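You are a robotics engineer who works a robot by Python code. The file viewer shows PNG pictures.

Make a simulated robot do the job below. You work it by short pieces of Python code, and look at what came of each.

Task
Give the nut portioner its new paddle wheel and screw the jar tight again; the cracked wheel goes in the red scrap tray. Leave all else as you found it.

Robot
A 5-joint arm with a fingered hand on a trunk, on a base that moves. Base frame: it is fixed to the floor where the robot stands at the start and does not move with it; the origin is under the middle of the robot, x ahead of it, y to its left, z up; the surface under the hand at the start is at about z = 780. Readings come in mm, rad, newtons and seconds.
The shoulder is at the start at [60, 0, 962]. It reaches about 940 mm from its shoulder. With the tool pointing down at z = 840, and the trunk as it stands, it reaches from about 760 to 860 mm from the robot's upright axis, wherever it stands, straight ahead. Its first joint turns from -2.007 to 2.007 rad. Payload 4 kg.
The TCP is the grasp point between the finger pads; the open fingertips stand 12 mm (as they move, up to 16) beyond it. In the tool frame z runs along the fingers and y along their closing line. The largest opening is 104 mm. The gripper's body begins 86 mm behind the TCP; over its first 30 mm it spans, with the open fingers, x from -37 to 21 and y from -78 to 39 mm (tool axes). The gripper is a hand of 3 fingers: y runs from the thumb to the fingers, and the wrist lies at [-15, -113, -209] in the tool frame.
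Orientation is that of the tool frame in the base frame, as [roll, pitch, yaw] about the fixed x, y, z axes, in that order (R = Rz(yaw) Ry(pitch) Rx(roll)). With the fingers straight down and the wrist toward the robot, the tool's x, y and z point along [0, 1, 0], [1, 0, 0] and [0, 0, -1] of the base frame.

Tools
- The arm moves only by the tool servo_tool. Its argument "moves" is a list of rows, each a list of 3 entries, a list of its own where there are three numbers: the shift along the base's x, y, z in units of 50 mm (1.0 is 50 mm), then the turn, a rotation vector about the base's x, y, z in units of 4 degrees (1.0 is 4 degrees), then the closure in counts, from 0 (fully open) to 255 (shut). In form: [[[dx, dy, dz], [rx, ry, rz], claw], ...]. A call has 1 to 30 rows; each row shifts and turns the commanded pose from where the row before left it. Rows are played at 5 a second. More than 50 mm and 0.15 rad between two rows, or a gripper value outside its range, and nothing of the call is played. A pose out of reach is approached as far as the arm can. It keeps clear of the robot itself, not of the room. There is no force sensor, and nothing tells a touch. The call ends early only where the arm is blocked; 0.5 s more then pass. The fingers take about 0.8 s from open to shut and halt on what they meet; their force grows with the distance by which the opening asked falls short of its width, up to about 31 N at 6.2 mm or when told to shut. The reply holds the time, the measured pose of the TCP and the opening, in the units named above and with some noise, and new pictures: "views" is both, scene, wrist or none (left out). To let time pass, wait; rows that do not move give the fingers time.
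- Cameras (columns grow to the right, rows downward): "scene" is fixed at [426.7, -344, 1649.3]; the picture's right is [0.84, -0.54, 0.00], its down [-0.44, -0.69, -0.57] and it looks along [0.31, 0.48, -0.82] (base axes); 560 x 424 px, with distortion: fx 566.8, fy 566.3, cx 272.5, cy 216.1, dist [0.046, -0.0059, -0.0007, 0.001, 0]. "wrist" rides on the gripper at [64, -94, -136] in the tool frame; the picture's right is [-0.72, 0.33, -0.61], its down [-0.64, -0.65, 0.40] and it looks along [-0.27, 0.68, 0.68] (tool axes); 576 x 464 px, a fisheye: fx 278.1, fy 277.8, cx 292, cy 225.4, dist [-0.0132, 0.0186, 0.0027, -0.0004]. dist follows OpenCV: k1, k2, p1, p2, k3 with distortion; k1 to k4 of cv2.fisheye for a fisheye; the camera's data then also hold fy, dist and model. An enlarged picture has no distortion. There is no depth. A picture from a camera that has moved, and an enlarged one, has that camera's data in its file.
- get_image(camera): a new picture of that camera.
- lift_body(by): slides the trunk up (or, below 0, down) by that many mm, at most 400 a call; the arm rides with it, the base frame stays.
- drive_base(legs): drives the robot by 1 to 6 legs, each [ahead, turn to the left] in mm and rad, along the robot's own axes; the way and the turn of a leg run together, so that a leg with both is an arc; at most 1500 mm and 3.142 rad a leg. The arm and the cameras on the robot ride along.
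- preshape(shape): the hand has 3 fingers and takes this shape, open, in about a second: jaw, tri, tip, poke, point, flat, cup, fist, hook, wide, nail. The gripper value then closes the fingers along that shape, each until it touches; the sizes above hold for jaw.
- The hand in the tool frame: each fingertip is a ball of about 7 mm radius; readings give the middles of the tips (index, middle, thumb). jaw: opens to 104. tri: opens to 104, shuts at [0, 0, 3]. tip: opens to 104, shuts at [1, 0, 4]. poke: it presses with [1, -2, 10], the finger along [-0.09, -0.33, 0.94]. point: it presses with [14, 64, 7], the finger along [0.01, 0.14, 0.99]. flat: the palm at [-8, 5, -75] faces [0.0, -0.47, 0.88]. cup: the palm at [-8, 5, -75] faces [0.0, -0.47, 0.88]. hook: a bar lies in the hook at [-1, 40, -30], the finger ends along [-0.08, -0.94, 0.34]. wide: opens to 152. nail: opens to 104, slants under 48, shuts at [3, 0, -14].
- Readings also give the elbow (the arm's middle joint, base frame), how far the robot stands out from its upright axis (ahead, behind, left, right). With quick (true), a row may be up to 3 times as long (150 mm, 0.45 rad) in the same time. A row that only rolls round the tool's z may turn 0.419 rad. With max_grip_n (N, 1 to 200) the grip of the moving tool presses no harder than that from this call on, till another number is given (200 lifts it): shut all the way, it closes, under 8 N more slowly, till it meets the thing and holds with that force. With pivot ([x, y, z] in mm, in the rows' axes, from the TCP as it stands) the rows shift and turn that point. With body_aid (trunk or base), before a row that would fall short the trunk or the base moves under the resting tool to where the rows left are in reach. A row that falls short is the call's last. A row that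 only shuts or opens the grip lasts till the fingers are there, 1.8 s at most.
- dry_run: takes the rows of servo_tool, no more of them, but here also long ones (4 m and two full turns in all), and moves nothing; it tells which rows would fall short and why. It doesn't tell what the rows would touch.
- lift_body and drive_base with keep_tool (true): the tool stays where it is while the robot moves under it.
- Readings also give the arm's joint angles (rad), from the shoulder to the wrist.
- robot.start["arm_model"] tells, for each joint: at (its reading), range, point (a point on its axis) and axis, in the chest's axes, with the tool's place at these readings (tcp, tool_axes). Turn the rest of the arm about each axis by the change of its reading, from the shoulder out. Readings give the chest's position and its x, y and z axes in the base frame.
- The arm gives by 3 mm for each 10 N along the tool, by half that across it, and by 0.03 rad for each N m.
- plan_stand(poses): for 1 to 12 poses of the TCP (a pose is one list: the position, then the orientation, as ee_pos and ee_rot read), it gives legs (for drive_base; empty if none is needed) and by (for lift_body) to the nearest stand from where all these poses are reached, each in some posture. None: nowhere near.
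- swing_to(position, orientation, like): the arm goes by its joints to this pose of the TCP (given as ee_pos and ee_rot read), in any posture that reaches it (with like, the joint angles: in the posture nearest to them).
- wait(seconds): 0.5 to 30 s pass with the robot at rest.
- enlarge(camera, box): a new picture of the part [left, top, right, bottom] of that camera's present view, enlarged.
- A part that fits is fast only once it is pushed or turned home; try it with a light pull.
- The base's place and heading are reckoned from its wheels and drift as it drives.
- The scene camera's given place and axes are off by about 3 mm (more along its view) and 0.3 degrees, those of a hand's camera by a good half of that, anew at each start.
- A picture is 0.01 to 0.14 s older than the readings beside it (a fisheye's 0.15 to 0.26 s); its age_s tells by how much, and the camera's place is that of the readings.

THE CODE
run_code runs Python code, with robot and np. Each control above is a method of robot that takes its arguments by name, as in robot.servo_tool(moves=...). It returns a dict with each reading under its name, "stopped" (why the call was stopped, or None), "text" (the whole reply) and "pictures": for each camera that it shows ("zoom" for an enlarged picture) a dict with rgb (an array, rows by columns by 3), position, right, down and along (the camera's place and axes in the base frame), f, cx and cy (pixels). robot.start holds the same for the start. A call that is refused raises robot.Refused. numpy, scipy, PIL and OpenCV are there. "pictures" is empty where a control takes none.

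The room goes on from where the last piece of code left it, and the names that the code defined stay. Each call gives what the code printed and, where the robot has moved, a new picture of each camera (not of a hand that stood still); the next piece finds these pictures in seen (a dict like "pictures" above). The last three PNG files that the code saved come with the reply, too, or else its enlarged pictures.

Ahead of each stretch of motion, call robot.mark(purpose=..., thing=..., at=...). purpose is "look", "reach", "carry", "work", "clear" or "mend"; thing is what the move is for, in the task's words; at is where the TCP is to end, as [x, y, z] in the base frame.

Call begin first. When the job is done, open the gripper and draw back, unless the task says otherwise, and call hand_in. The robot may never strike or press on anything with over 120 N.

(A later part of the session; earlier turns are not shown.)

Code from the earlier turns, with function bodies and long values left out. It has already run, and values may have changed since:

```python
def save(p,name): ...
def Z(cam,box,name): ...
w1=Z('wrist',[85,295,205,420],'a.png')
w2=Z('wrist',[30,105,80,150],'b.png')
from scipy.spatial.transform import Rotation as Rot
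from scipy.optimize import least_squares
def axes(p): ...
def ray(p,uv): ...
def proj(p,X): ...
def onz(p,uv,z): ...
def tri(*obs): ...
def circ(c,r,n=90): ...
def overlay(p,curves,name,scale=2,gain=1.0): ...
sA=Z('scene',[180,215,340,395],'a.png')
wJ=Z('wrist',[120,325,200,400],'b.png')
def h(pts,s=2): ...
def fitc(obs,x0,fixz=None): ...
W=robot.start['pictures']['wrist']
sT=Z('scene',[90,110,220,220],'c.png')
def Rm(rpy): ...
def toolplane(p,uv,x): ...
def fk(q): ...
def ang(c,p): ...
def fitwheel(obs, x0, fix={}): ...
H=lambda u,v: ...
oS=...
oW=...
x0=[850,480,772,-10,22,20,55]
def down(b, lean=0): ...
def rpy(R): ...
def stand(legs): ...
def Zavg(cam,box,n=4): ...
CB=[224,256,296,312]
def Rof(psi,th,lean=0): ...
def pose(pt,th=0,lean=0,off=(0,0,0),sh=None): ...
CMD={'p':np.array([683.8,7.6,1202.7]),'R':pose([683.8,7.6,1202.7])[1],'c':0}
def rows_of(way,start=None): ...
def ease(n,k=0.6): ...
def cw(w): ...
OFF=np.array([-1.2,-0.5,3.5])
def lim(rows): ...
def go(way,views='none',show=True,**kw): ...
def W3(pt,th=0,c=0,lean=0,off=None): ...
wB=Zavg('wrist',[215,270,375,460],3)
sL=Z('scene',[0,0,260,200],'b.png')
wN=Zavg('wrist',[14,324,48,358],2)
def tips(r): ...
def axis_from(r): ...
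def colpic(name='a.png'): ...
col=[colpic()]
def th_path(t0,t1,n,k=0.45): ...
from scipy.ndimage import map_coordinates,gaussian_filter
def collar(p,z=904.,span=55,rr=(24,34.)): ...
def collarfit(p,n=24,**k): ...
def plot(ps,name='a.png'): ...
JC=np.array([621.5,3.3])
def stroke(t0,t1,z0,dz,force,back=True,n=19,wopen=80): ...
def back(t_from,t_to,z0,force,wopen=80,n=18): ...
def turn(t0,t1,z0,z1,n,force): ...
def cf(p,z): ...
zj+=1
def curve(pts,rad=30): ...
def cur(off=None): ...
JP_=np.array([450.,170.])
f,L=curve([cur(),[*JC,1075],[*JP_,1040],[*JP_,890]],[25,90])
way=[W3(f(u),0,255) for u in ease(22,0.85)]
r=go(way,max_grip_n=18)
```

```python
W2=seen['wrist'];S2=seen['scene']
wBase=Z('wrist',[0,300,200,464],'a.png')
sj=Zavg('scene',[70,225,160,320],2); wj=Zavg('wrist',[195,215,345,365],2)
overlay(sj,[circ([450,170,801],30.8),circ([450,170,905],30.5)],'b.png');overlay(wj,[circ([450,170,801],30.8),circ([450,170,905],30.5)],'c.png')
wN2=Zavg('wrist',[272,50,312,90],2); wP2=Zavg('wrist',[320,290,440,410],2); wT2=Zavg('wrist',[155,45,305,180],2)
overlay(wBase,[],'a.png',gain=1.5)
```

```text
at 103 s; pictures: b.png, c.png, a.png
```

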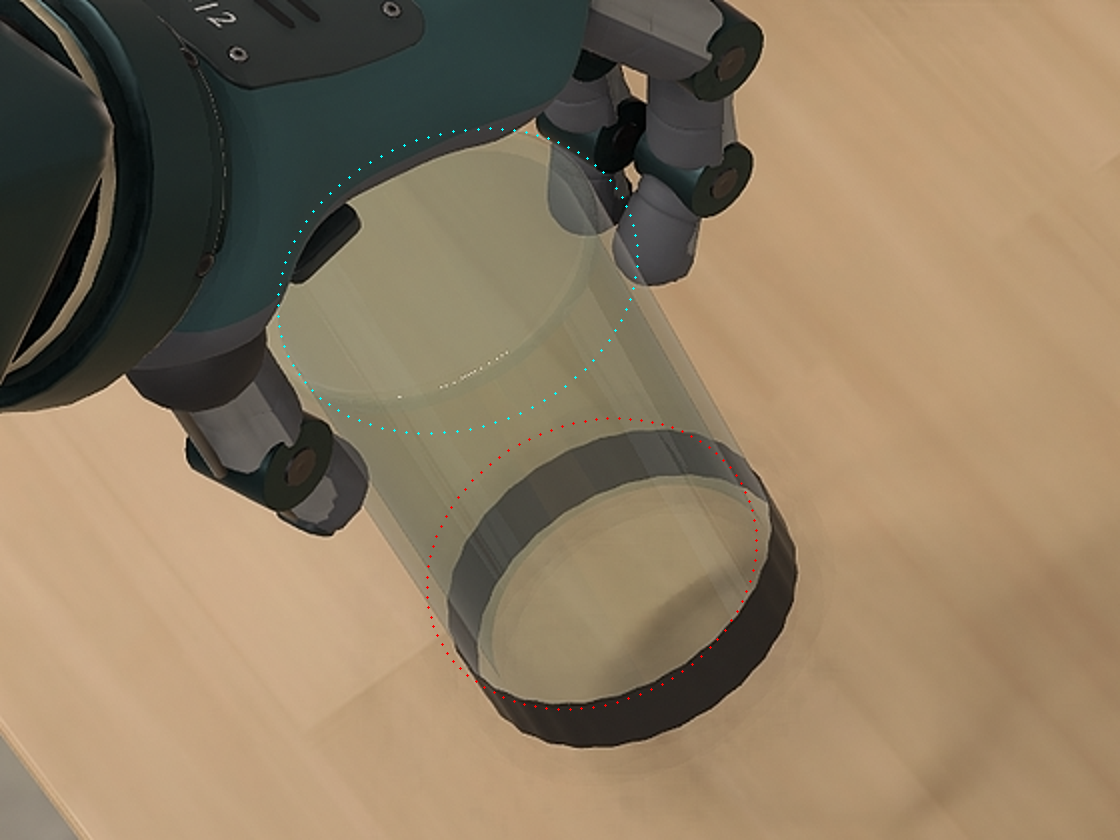

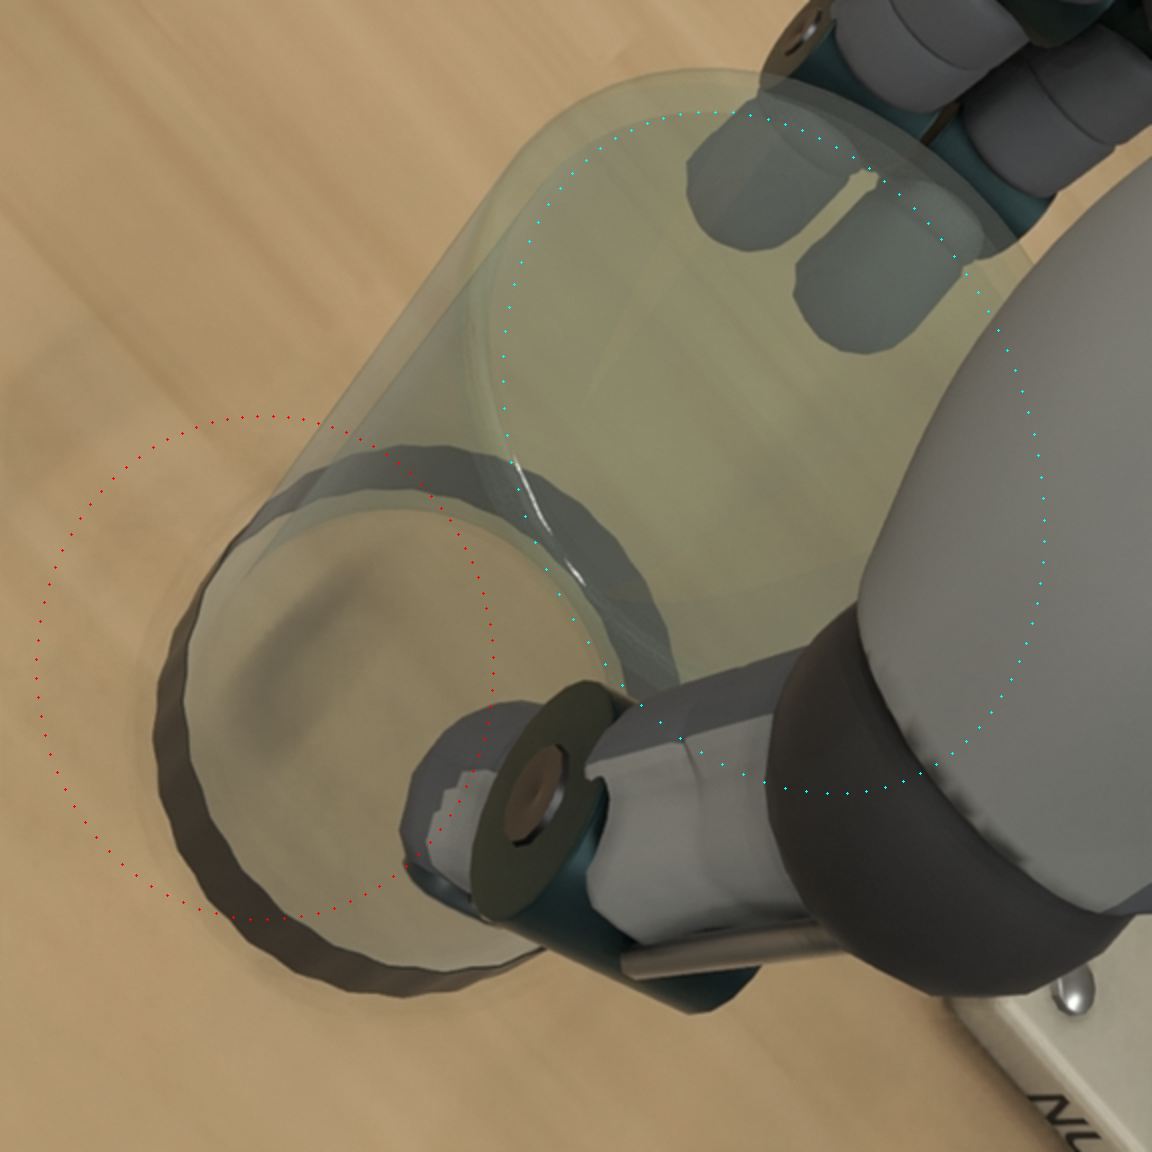

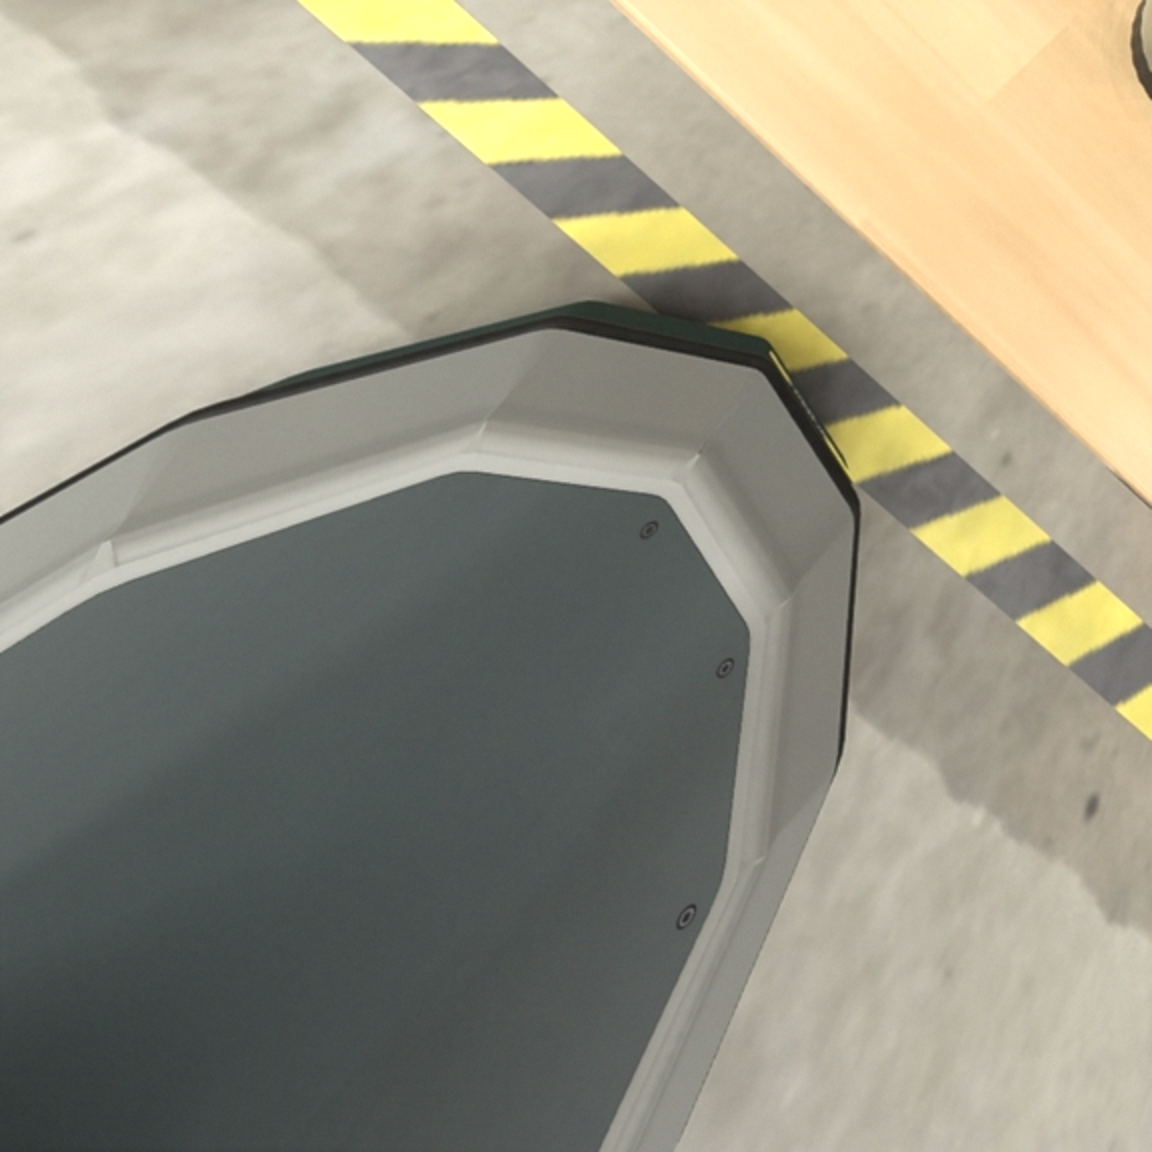

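```python
def fitjar(obs,x0):
    # obs: (pic,height above rim,radius,pts)
    def res(x):
        R=Rot.from_rotvec([x[3],x[4],0],degrees=True).as_matrix();n=R[:,2];o=[]
        for p,hh,rr,pts in obs:
            c_=x[:3]+n*hh
            for uv in pts:
                O,d=ray(p,uv);q=O+d*((c_-O)@n)/(d@n);o.append(np.linalg.norm(q-c_)-rr)
        return np.array(o)
    s=least_squares(res,np.array(x0,float));return s.x,np.sqrt(np.mean(s.fun**2))
ow=[(wj,0,30.8,h([(153,740),(200,900),(400,996),(300,965)])),(wj,14.7,30.8,h([(186,700),(240,865),(430,967),(420,444),(560,490),(660,620)])),(wj,103,30.3,h([(700,68),(560,115),(900,125)]))]
os_=[(sj,0,30.8,h([(590,747),(700,715),(790,610),(510,722)])),(sj,14.7,30.8,h([(560,703),(660,680),(750,595),(660,429),(560,452),(480,520)]))]
xj,e=fitjar(ow+os_,[455,160,800,-8,0]);print(xj,e); print(fitjar(ow,[455,160,800,-8,0]))
nj=Rot.from_rotvec([xj[3],xj[4],0],degrees=True).as_matrix()[:,2]; Rn=Rm(r['ee_rot']); print('axis in tool',Rn.T@nj,'rim in tool',Rn.T@(xj[:3]-np.array(r['ee_pos'])))
for z in (100,200,300):
    print(z,[onz(wBase,uv,z)[:2].round(0).tolist() for uv in h([(0,520),(190,412),(590,300),(768,340),(858,500),(840,765),(680,1150)])])
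print('stripe',[onz(wBase,uv,0)[:2].round(0).tolist() for uv in h([(455,0),(1150,635)])],[onz(S2,uv,0)[:2].round(0).tolist() for uv in [(5,283),(103,423)]])
# table height from wood grain, wrist views
def ortho(p,z,x0,x1,y0,y1,res=1.0):
    X,Y=np.meshgrid(np.arange(x0,x1,res),np.arange(y0,y1,res));uv=proj(p,np.c_[X.ravel(),Y.ravel(),np.full(X.size,z)])
    g=np.array(p['rgb'],float).mean(2);return map_coordinates(g,[uv[:,1],uv[:,0]],order=1).reshape(X.shape)
overlay(wN2,[],'a.png',scale=1);overlay(wP2,[],'b.png',scale=1);overlay(wT2,[],'c.png',scale=1)
```

```text
[454.3  152.76 807.95 -12.55  -1.24] 1.3714994198149073
(array([453.23, 155.06, 811.12, -11.25,  -2.22]), np.float64(0.337313183686063))
axis in tool [ 0.21  0.06 -0.98] rim in tool [-19.01  -2.38  84.14]
100 [[-6.0, 288.0], [55.0, 289.0], [213.0, 205.0], [284.0, 81.0], [277.0, -91.0], [192.0, -238.0], [59.0, -317.0]]
200 [[32.0, 278.0], [86.0, 279.0], [226.0, 204.0], [289.0, 93.0], [283.0, -60.0], [208.0, -191.0], [89.0, -262.0]]
300 [[69.0, 268.0], [116.0, 269.0], [240.0, 203.0], [295.0, 106.0], [290.0, -29.0], [223.0, -144.0], [119.0, -206.0]]
stripe [[228.0, 530.0], [400.0, -495.0]] [[171.0, 873.0], [264.0, 286.0]]
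at 103 s; pictures: a.png, b.png, c.png
```

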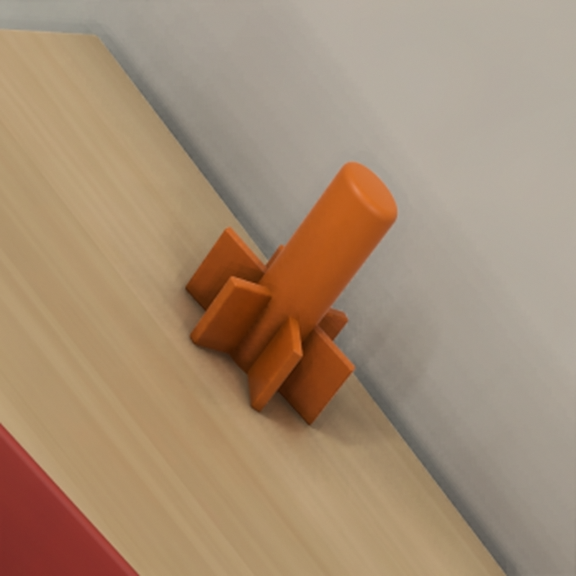

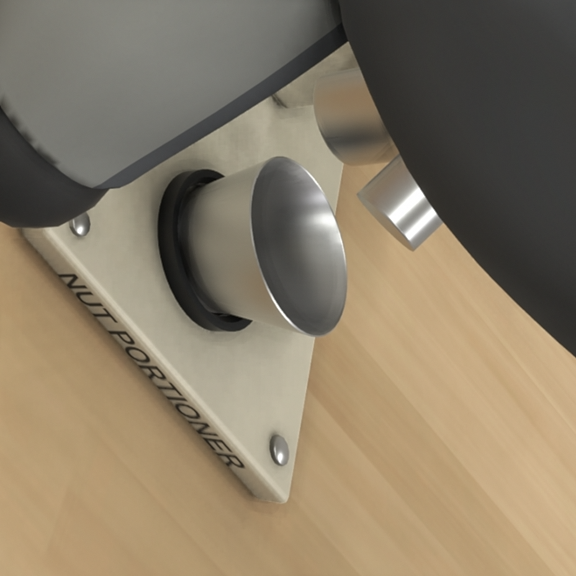

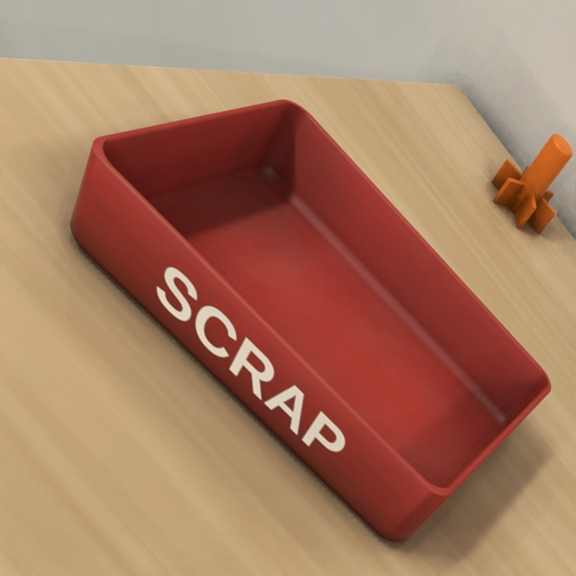

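```python
oN2=(wN2,[(-4,'t',(229,229)),(-4,'b',(187,289)),(-3,'t',(234,279)),(-3,'b',(194,340)),(-2,'t',(298,357)),(-2,'b',(256,409)),(-1,'t',(353,368)),(-1,'b',(311,423)),(0,'t',(346,318)),(0,'hub',(371,191))])
oN=(wN,[(-4,'t',(199,326)),(-3,'t',(251,346)),(-3,'b',(322,359)),(-2,'t',(366,273)),(-2,'b',(428,289)),(-1,'t',(417,195)),(-1,'b',(474,212)),(0,'t',(366,179)),(0,'hub',(190,228))])
print(fitwheel([oW,oN,oN2],x0),fitwheel([oS,oW,oN,oN2],x0),fitwheel([oS,oN2],x0),sep='\n')
print('screw L',tri((w1,(128,368)),(wB,H(556,1001)),(wP2,(80,224))),tri((sA,(139,256)),(wP2,(80,224))))
print('screw R',tri((w1,(366,412)),(wB,H(883,658)),(wP2,(279,450))),tri((sA,(249,377)),(wP2,(279,450))))
print('tray',tri((sT,(70,184)),(wT2,(96,140))),tri((sT,(245,44)),(wT2,(293,100))),tri((sT,(478,186)),(wT2,(550,386))),tri((sT,(305,346)),(wT2,(447,493))))
print('table corner',tri((sL,(478,138)),(wN2,(100,35)),(w2,(121,110))))
# wood grain correlation between two wrist views
from scipy.ndimage import gaussian_filter as gf
for z in range(764,782,2):
    a=ortho(W,z,600,700,130,260);b=ortho(W2,z,600,700,130,260)
    a2=ortho(S2,z,480,600,200,280);b2=ortho(W2,z,480,600,200,280)
    hp=lambda a:(gf(a,2)-gf(a,8))[10:-10,10:-10].ravel()
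    print(z,np.corrcoef(hp(a),hp(b))[0,1].round(2),np.corrcoef(hp(a2),hp(b2))[0,1].round(2))
```

```text
(array([857.73, 481.79, 780.58,  -7.94,  21.79,  17.28,  48.52]), np.float64(0.96))
(array([858.52, 481.63, 779.39,  -7.85,  21.85,  17.32,  49.47]), np.float64(1.3))
(array([858.98, 480.96, 779.66,  -7.84,  21.98,  17.16,  50.44]), np.float64(1.4))
screw L (array([533.7,  46.5, 794.5]), [1.1, 1.3, 0.3]) (array([534.9,  44.5, 792. ]), [1.2, 1.2])
screw R (array([553.5, -67.9, 794.3]), [0.8, 1.6, 0.9]) (array([555.2, -70.3, 791.9]), [1.1, 1.1])
tray (array([532.9, 440.5, 820.6]), [2.8, 2.8]) (array([649.6, 482.8, 819. ]), [2.3, 2.3]) (array([706.7, 328.3, 816.7]), [0.1, 0.1]) (array([589. , 285.9, 818.3]), [2.0, 2.0])
table corner (array([888.1, 585.4, 780. ]), [4.1, 2.3, 1.8])
764 -0.0 -0.08
766 -0.0 -0.06
768 -0.01 -0.03
770 -0.03 -0.0
772 -0.03 0.03
774 -0.03 0.06
776 0.0 0.08
778 0.04 0.1
780 0.06 0.11
at 103 s; pictures: none, as the robot has not moved
```

```python
def upright(n_t,pt,off,sh=None):
    s=least_squares(lambda x:(pose(pt,x[0],x[1],off,sh)[1]@n_t)[:2],[0.,0.]); return s.x
xw,_=fitjar(ow,[455,160,800,-8,0]); nw=Rot.from_rotvec([xw[3],xw[4],0],degrees=True).as_matrix()[:,2]
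n_t=Rn.T@(nw+nj)/np.linalg.norm(nw+nj); rim_t=Rn.T@(xw[:3]-np.array(r['ee_pos'])); print(n_t,rim_t)
tgt=np.array([452,165,779.5]); th_,ln_=upright(n_t,tgt,rim_t); print(th_,ln_)
st=cur(rim_t); print(st)
way=[]
for i,s in enumerate(ease(9,0.9)):
    u=min(1,s*1.35); p_=st+(tgt-st)*np.array([u,u,s]); way.append(W3(p_,th_*u,255,ln_*u,rim_t))
print(lim(rows_of(way)),robot.dry_run(moves=rows_of(way))['text'])
r=go(way)
sj=Zavg('scene',[70,225,160,320],2); wj=Zavg('wrist',[170,215,320,365],2)
overlay(sj,[circ([452,165,780],30.8)],'b.png');overlay(wj,[circ([452,165,780],30.8),circ([452,165,794.7],30.8),circ([452,165,883],30.3)],'c.png')
```

```text
[ 0.2   0.05 -0.98] [-16.48  -2.52  80.98]
11.756096931932044 2.631796116146483
[453.77 155.06 812.52]
(np.float64(5.535737487839094), np.float64(0.07780396623918397)) every row is in reach
fingertips at the last pose, as now bent (base frame): [[480.0, 173.0, 861.0], [482.0, 158.0, 857.0], [413.0, 163.0, 858.0]]
t 104.5 stop None pos [450.8, 164.3, 863.2] dp [ 0.04 -0.22  1.04] dr [ 0.07 -0.14  0.18] w 50.4 [[4.9, 30.5, 4.4], [-11.1, 31.3, 4.8], [0.3, -37.1, 3.0]] q [-0.34, -0.024, 0.0, 2.449, 0.0, -0.003, 0.314] chest [0.5, -0.2, 962.3]
at 105 s; pictures: scene, wrist, b.png, c.png
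```

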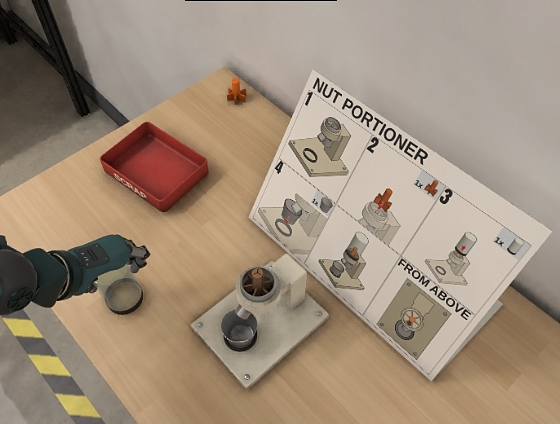

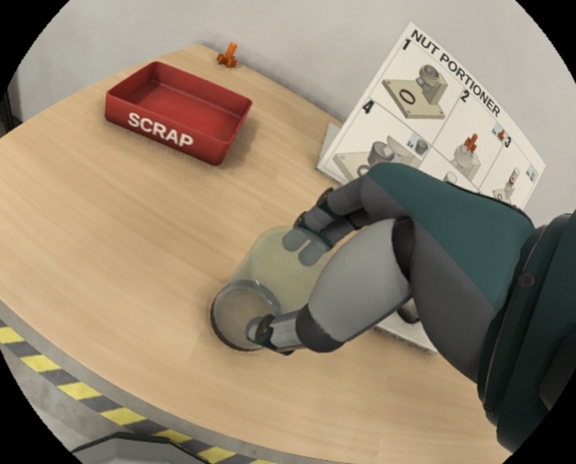

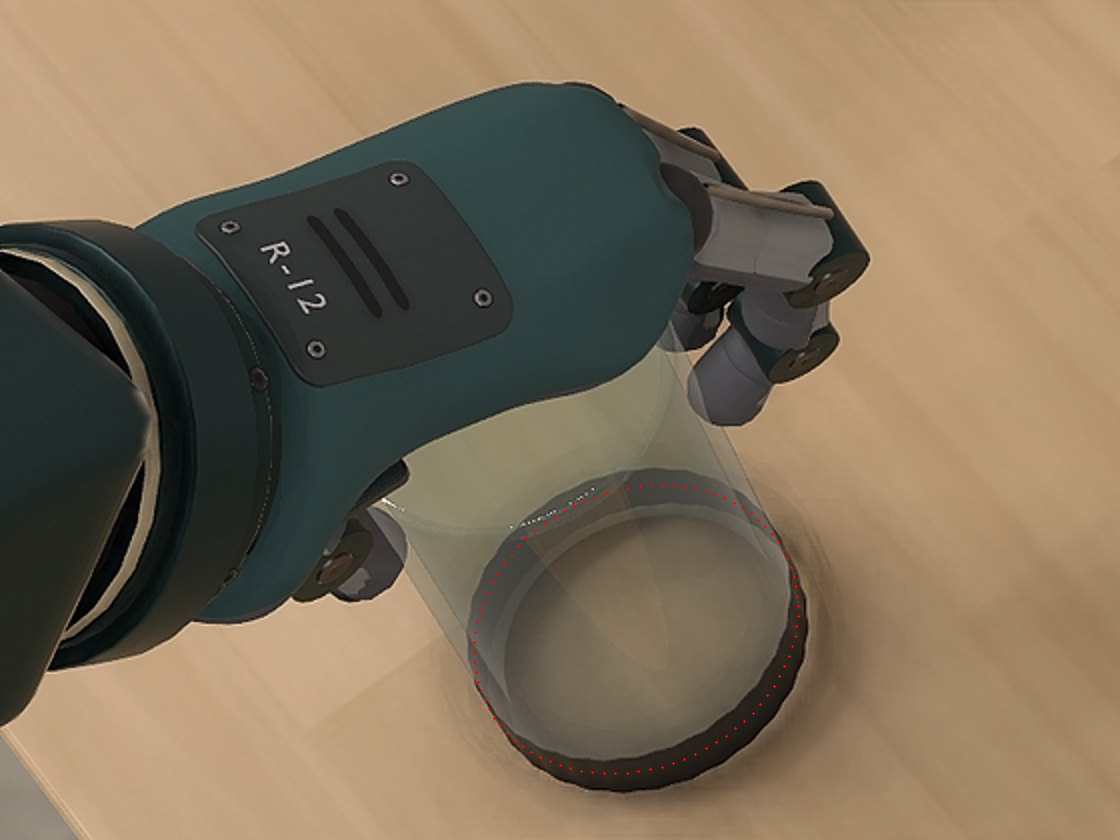

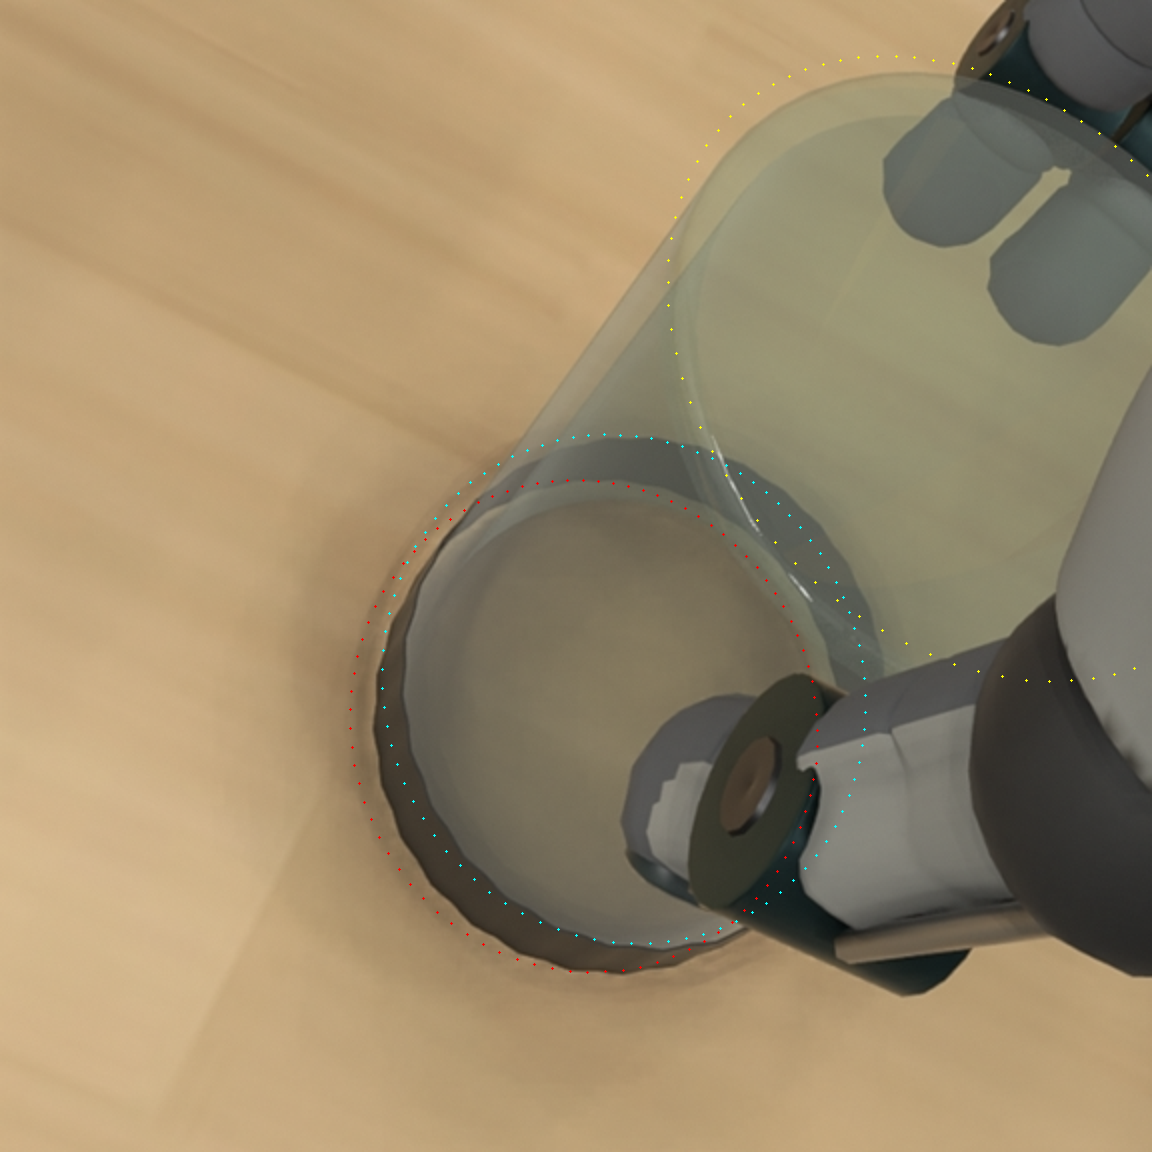

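```python
robot.mark(purpose='clear',thing='jar',at=[452,165,925])
p_,R_,_=W3(tgt+[0,0,-1.5],th_,255,ln_,rim_t)
r=go([(p_,R_,255),(p_,R_,cw(80))])
OFFW=np.array([-2.0,0.7,3.5])
st=cur(OFFW); f,L=curve([st,st+[0,0,125],[*JC,1000],[*JC,975]],[70,40])
way=[]
for u in ease(14,0.8):
    k=np.clip((u-0.12)/0.5,0,1); way.append(W3(f(u),th_*(1-k),cw(80-38*np.clip((u-0.25)/0.5,0,1)),ln_*(1-k),OFFW))
print(L,lim(rows_of(way)),robot.dry_run(moves=rows_of(way))['text'])
robot.mark(purpose='reach',thing='cracked wheel',at=[621,5,938])
r=go(way)
wO=Zavg('wrist',[195,250,325,380],3); sO=Zavg('scene',CB,2)
overlay(wO,[circ([*JC,920],24.8),circ([*JC,947],8.7)],'a.png');overlay(sO,[],'b.png')
sJar=Zavg('scene',[70,235,160,325],3)
```

```text
t 105.9 stop None pos [451.5, 165.0, 860.6] dp [ 0.74  0.48 -0.06] dr [-0.05 -0.1   0.19] w 82.3 [[5.7, 47.2, 3.5], [-10.2, 47.7, 4.0], [0.1, -48.2, 3.3]] q [-0.34, -0.017, 0.0, 2.45, 0.0, -0.01, 0.312] chest [0.6, -0.1, 962.2]
347.9087375326152 (np.float64(35.83505072160734), np.float64(0.04787649396277113)) every row is in reach
fingertips at the last pose, as now bent (base frame): [[667.0, 11.0, 974.0], [668.0, -6.0, 974.0], [572.0, 6.0, 975.0]]
t 109.1 stop None pos [620.0, 6.5, 978.7] dp [-0.83  1.19  0.2 ] dr [-0.06 -0.09  0.14] w 40.6 [[6.1, 28.9, 3.9], [-11.7, 28.3, 3.7], [-0.1, -28.3, 3.1]] q [0.017, 0.201, 0.0, 1.759, 0.0, 0.536, -0.002] chest [0.7, -0.2, 962.2]
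at 109 s; pictures: scene, wrist, a.png, b.png
```

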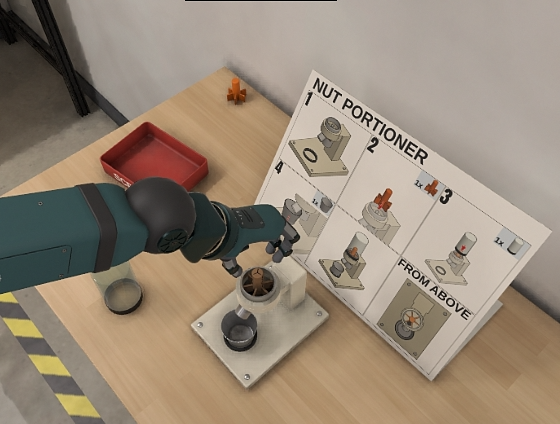

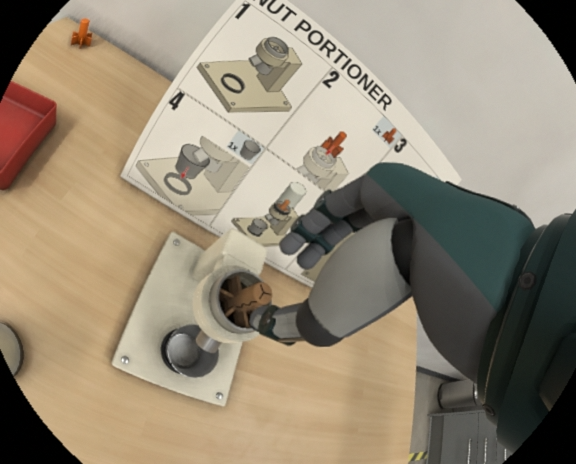

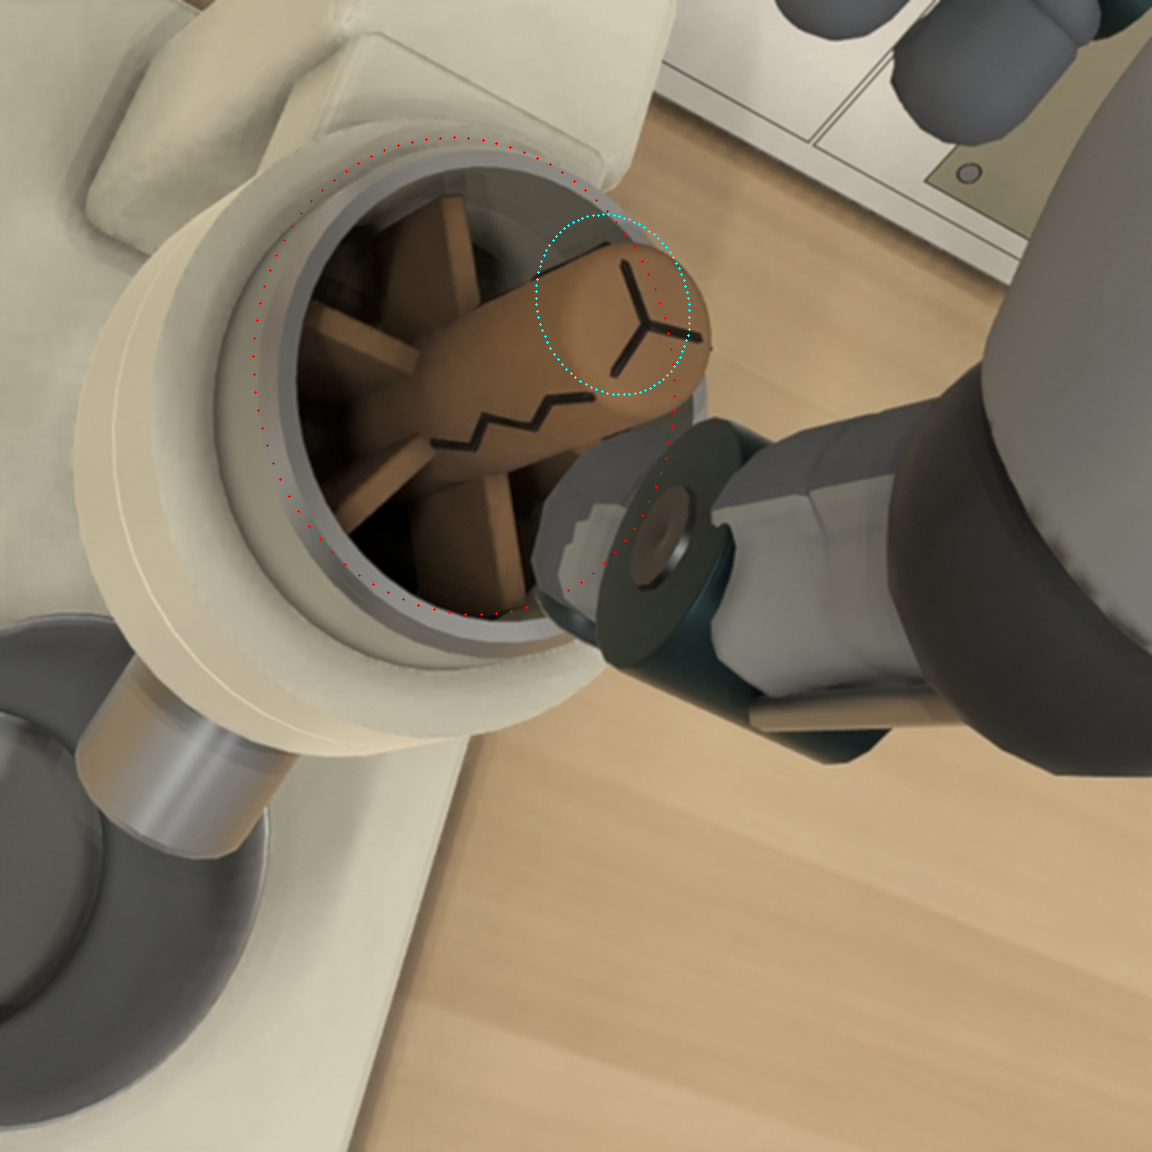

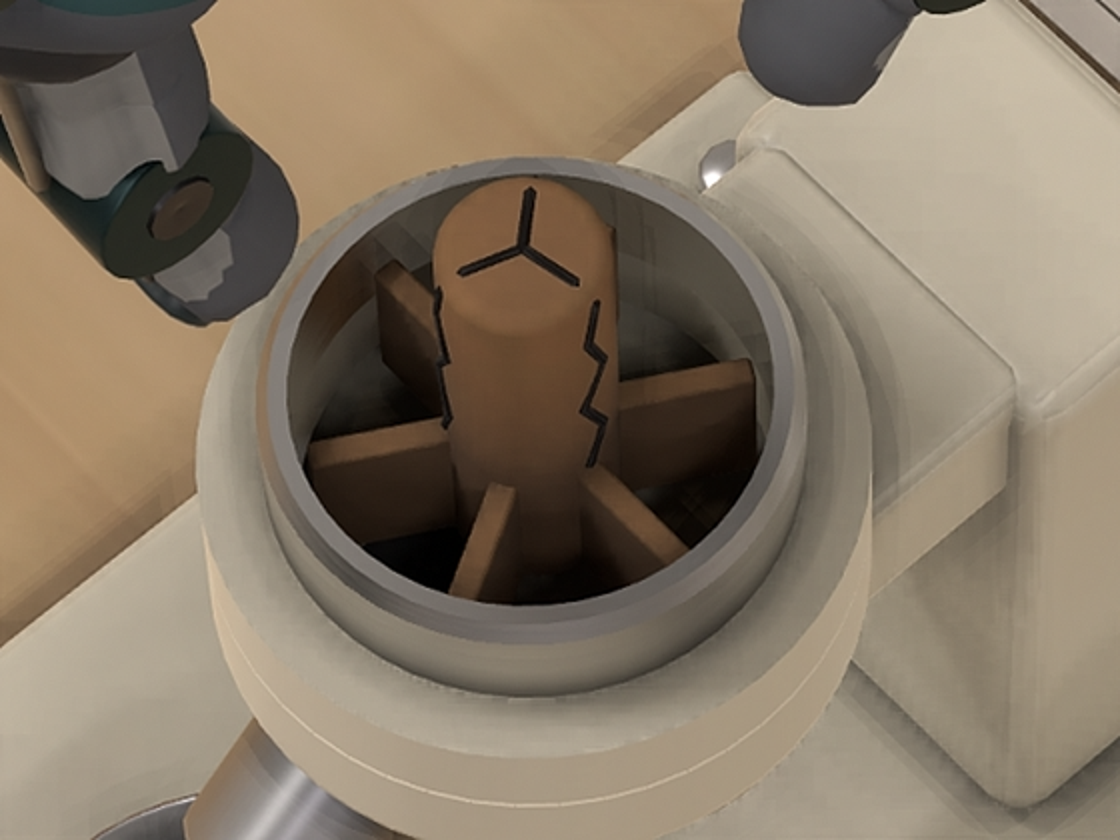

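```python
print(tri((wO,H(647,324)),(sO,H(523,248))),tri((wO,H(647,324)),(wJ,H(628,494))))
for z in (944,947,950): print(onz(wO,H(647,324),z))
neckW=h([(480,166),(297,370),(335,525),(490,621),(375,205),(692,410),(560,185)])
neckS=h([(530,175),(288,390),(773,390),(530,604),(360,235),(700,235),(360,545),(700,545)])
print('inner neck',fitc([(wO,neckW)],[621,1,920,23.7]),fitc([(wO,neckW),(sO,neckS)],[621,1,920,23.7]),fitc([(sO,neckS)],[621,1,920,23.7],fixz=920))
# fingertips as the cameras see them
T=tips(r); print(T)
ov=[circ(t,7) for t in T]
sF=Zavg('scene',[212,215,312,295],2); overlay(sF,[T],'a.png')
wF=Zavg('wrist',[235,215,345,345],2); overlay(wF,[T],'b.png')
```

```text
(array([621.2,  -0.6, 947.4]), [0.3, 0.3]) (array([620.4,   1.6, 950.1]), [1.0, 1.0])
[623.48  -1.97 944.  ]
[621.76  -0.68 947.  ]
[620.03   0.62 950.  ]
inner neck (array([ 526.1,   71.2, 1113.6,    0. ]), 0.0) (array([621.3,  -0.6, 919.9,  23.7]), 0.28) (array([621. ,  -0.7, 920. ,  23.5]), 0.15)
[[648.99  12.17 974.84]
 [648.13  -5.62 975.06]
 [591.71   6.82 975.56]]
at 109 s; pictures: a.png, b.png
```

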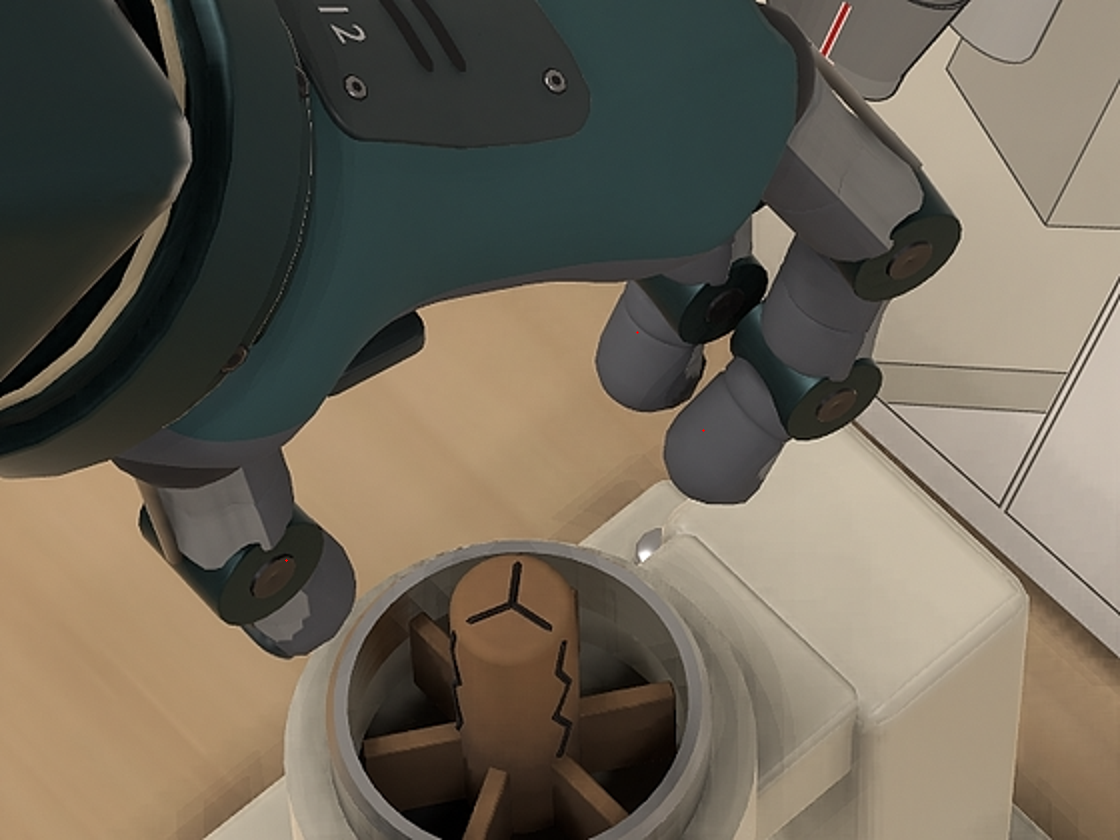

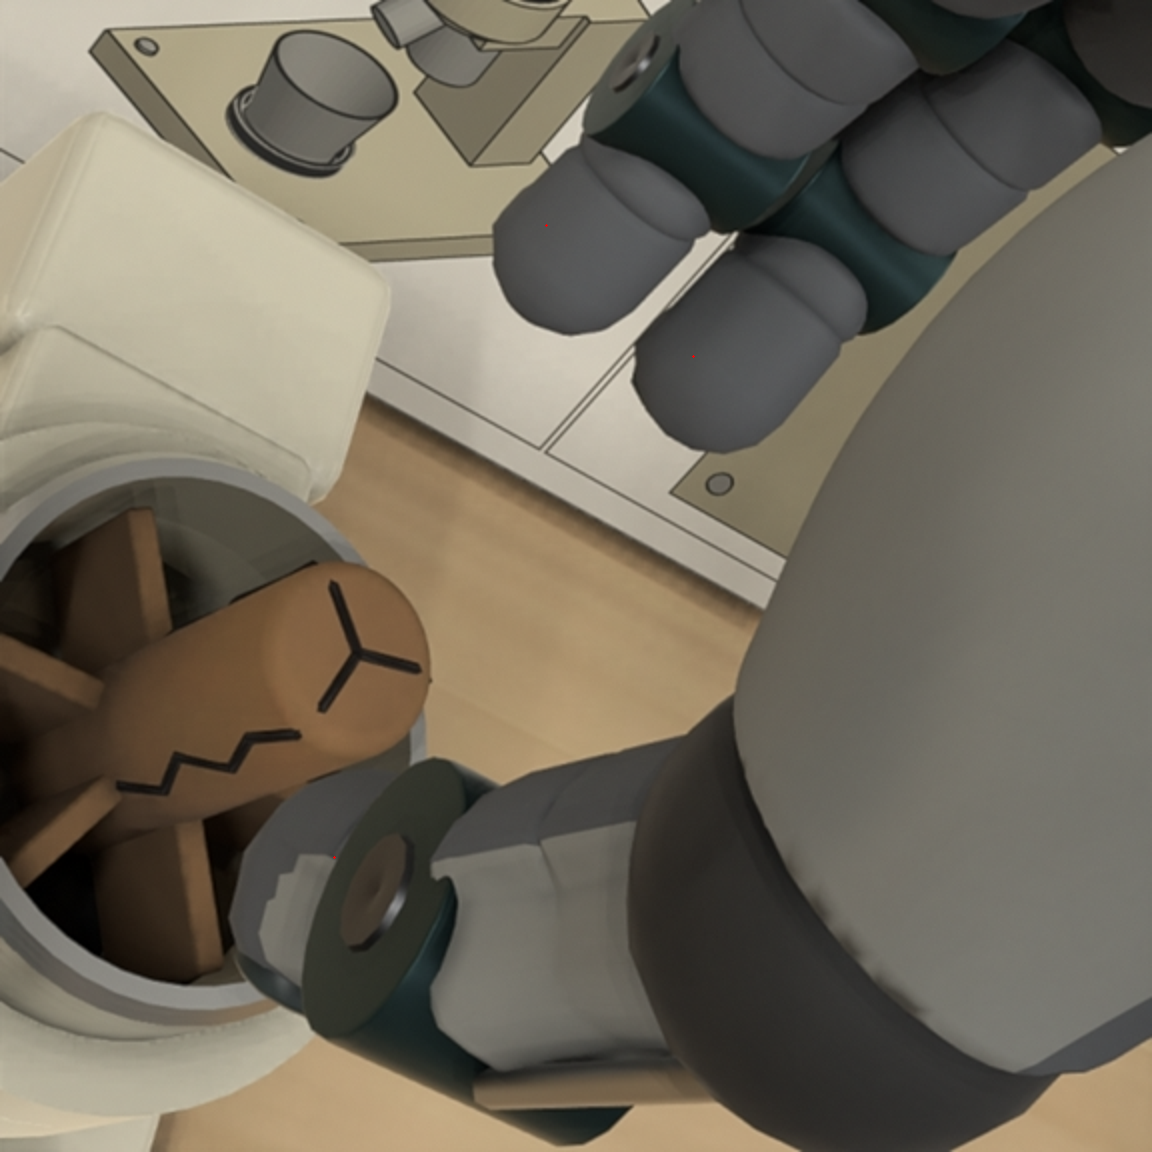

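```python
for t,a,b in zip(T,[(648,358),(717,452),(302,598)],[(572,255),(715,372),(325,880)]):
    X,e=tri((sF,H(*a)),(wF,H(*b))); print(X,e,t-X)
for p in (wO,wF): 
    print(Rm(r['ee_rot']).T@(p['position']-np.array(r['ee_pos'])), axes(p)@Rm(r['ee_rot']))
```

```text
[648.5   8.5 974.2] [0.3, 0.3] [0.49 3.67 0.64]
[648.5  -8.6 974.4] [0.4, 0.4] [-0.37  2.98  0.66]
[592.3   4.1 969.7] [0.3, 0.3] [-0.59  2.72  5.86]
[  63.17  -94.63 -135.11] [[-0.72  0.33 -0.61]
 [-0.64 -0.65  0.4 ]
 [-0.27  0.68  0.68]]
[  63.17  -94.63 -135.11] [[-0.72  0.33 -0.61]
 [-0.64 -0.65  0.4 ]
 [-0.27  0.68  0.68]]
at 109 s; pictures: none, as the robot has not moved
```

```python
JC=np.array([621.5,2.4]); st=cur(OFFW); ZW=935.
way=[W3(st+(np.array([*JC,ZW])-st)*s,0,cw(42-8*s),0,OFFW) for s in ease(5,0.8)]
way+=[W3([*JC,ZW],0,255,0,OFFW)]
r=go(way,max_grip_n=24); rOld=r
print(tips(r))
wOg=Zavg('wrist',[195,220,325,350],3); sOg=Zavg('scene',CB,2)
overlay(wOg,[],'a.png');overlay(sOg,[],'b.png')
```

```text
t 112.3 stop None pos [619.4, 4.2, 938.8] dp [-1.44 -0.21  0.3 ] dr [-0.17 -0.09  0.23] w 9.5 [[5.6, 11.0, 4.2], [-10.8, 9.8, 4.2], [-0.9, -11.9, 1.6]] q [0.019, 0.234, 0.0, 1.833, 0.0, 0.426, -0.005] chest [0.9, -0.1, 962.2]
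[[630.49   9.62 934.6 ]
 [629.05  -6.76 934.65]
 [607.49   3.47 937.18]]
at 112 s; pictures: scene, wrist, a.png, b.png
```

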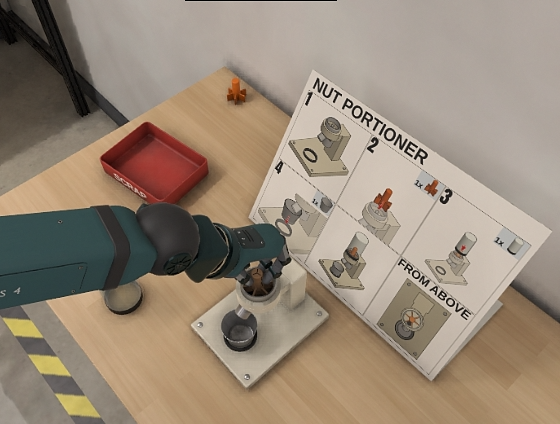

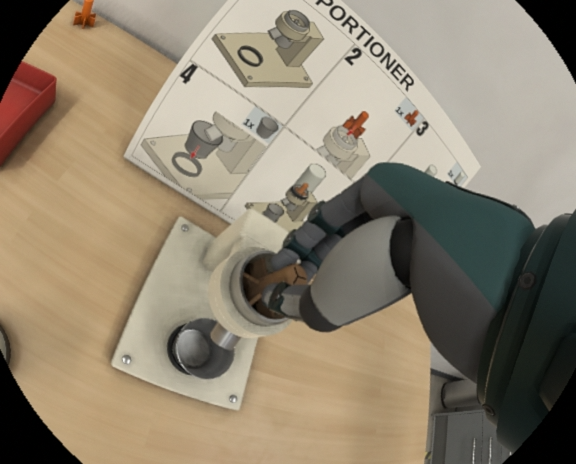

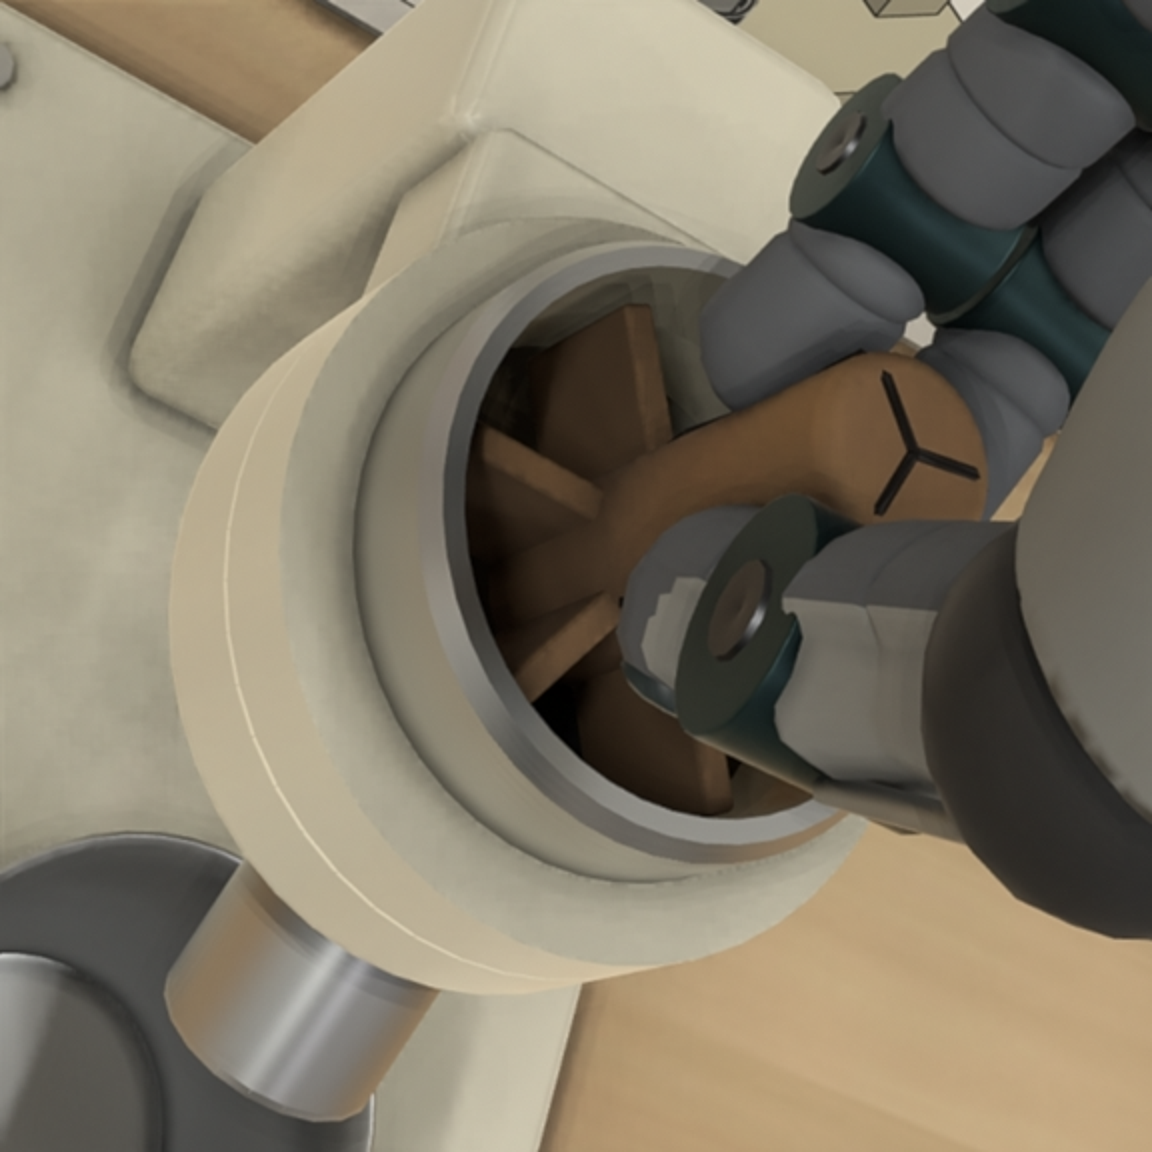

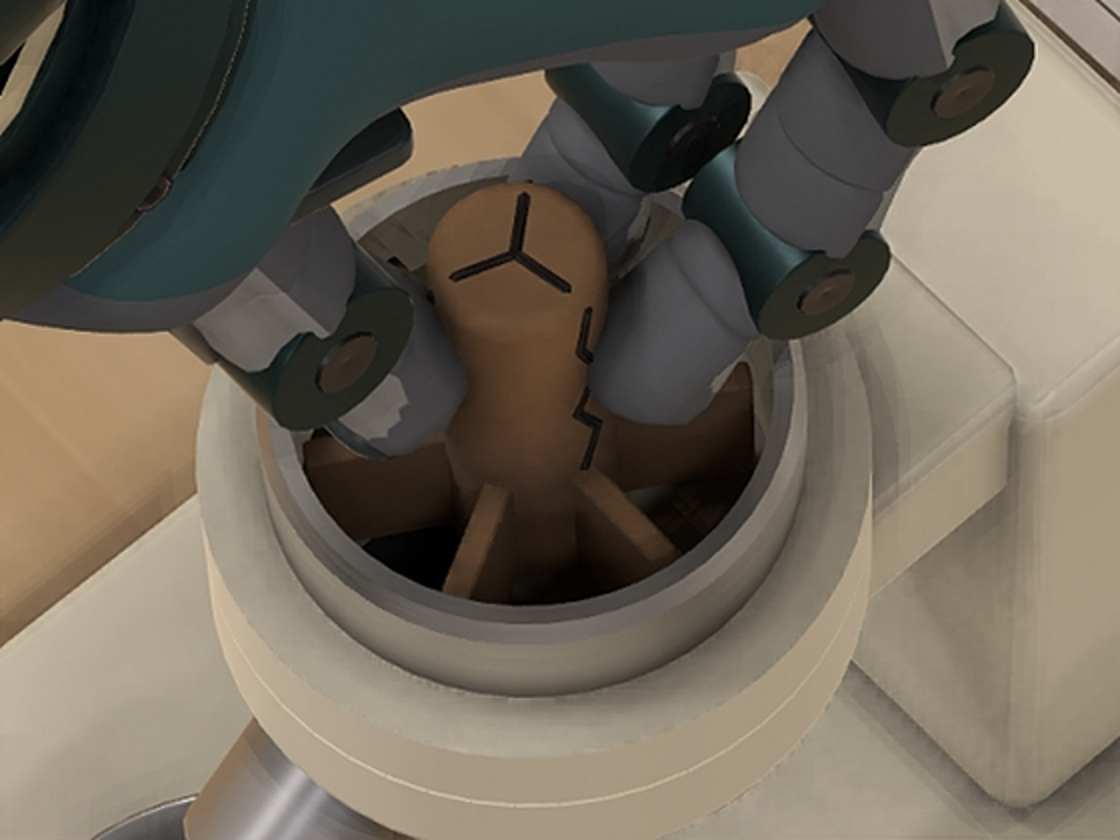

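```python
robot.mark(purpose='work',thing='cracked wheel',at=[621,4,988])
way=[W3([JC[0]+0.8*min(1,s*8),JC[1],ZW+50*s],0,255,0,OFFW) for s in ease(9,0.9)]
r=go(way); rOld2=r
wOl=Zavg('wrist',[195,220,325,350],3); sOl=Zavg('scene',[224,240,296,312],2)
overlay(wOl,[],'a.png');overlay(sOl,[],'b.png')
```

```text
t 114.6 stop None pos [621.2, 3.2, 988.6] dp [-0.44 -1.21  0.1 ] dr [-0.17 -0.09  0.23] w 7.9 [[7.1, 10.2, 4.0], [-10.7, 8.8, 3.8], [1.3, -12.1, 3.3]] q [0.021, 0.194, 0.0, 1.737, 0.0, 0.564, -0.005] chest [0.7, -0.1, 962.2]
at 115 s; pictures: scene, wrist, a.png, b.png
```

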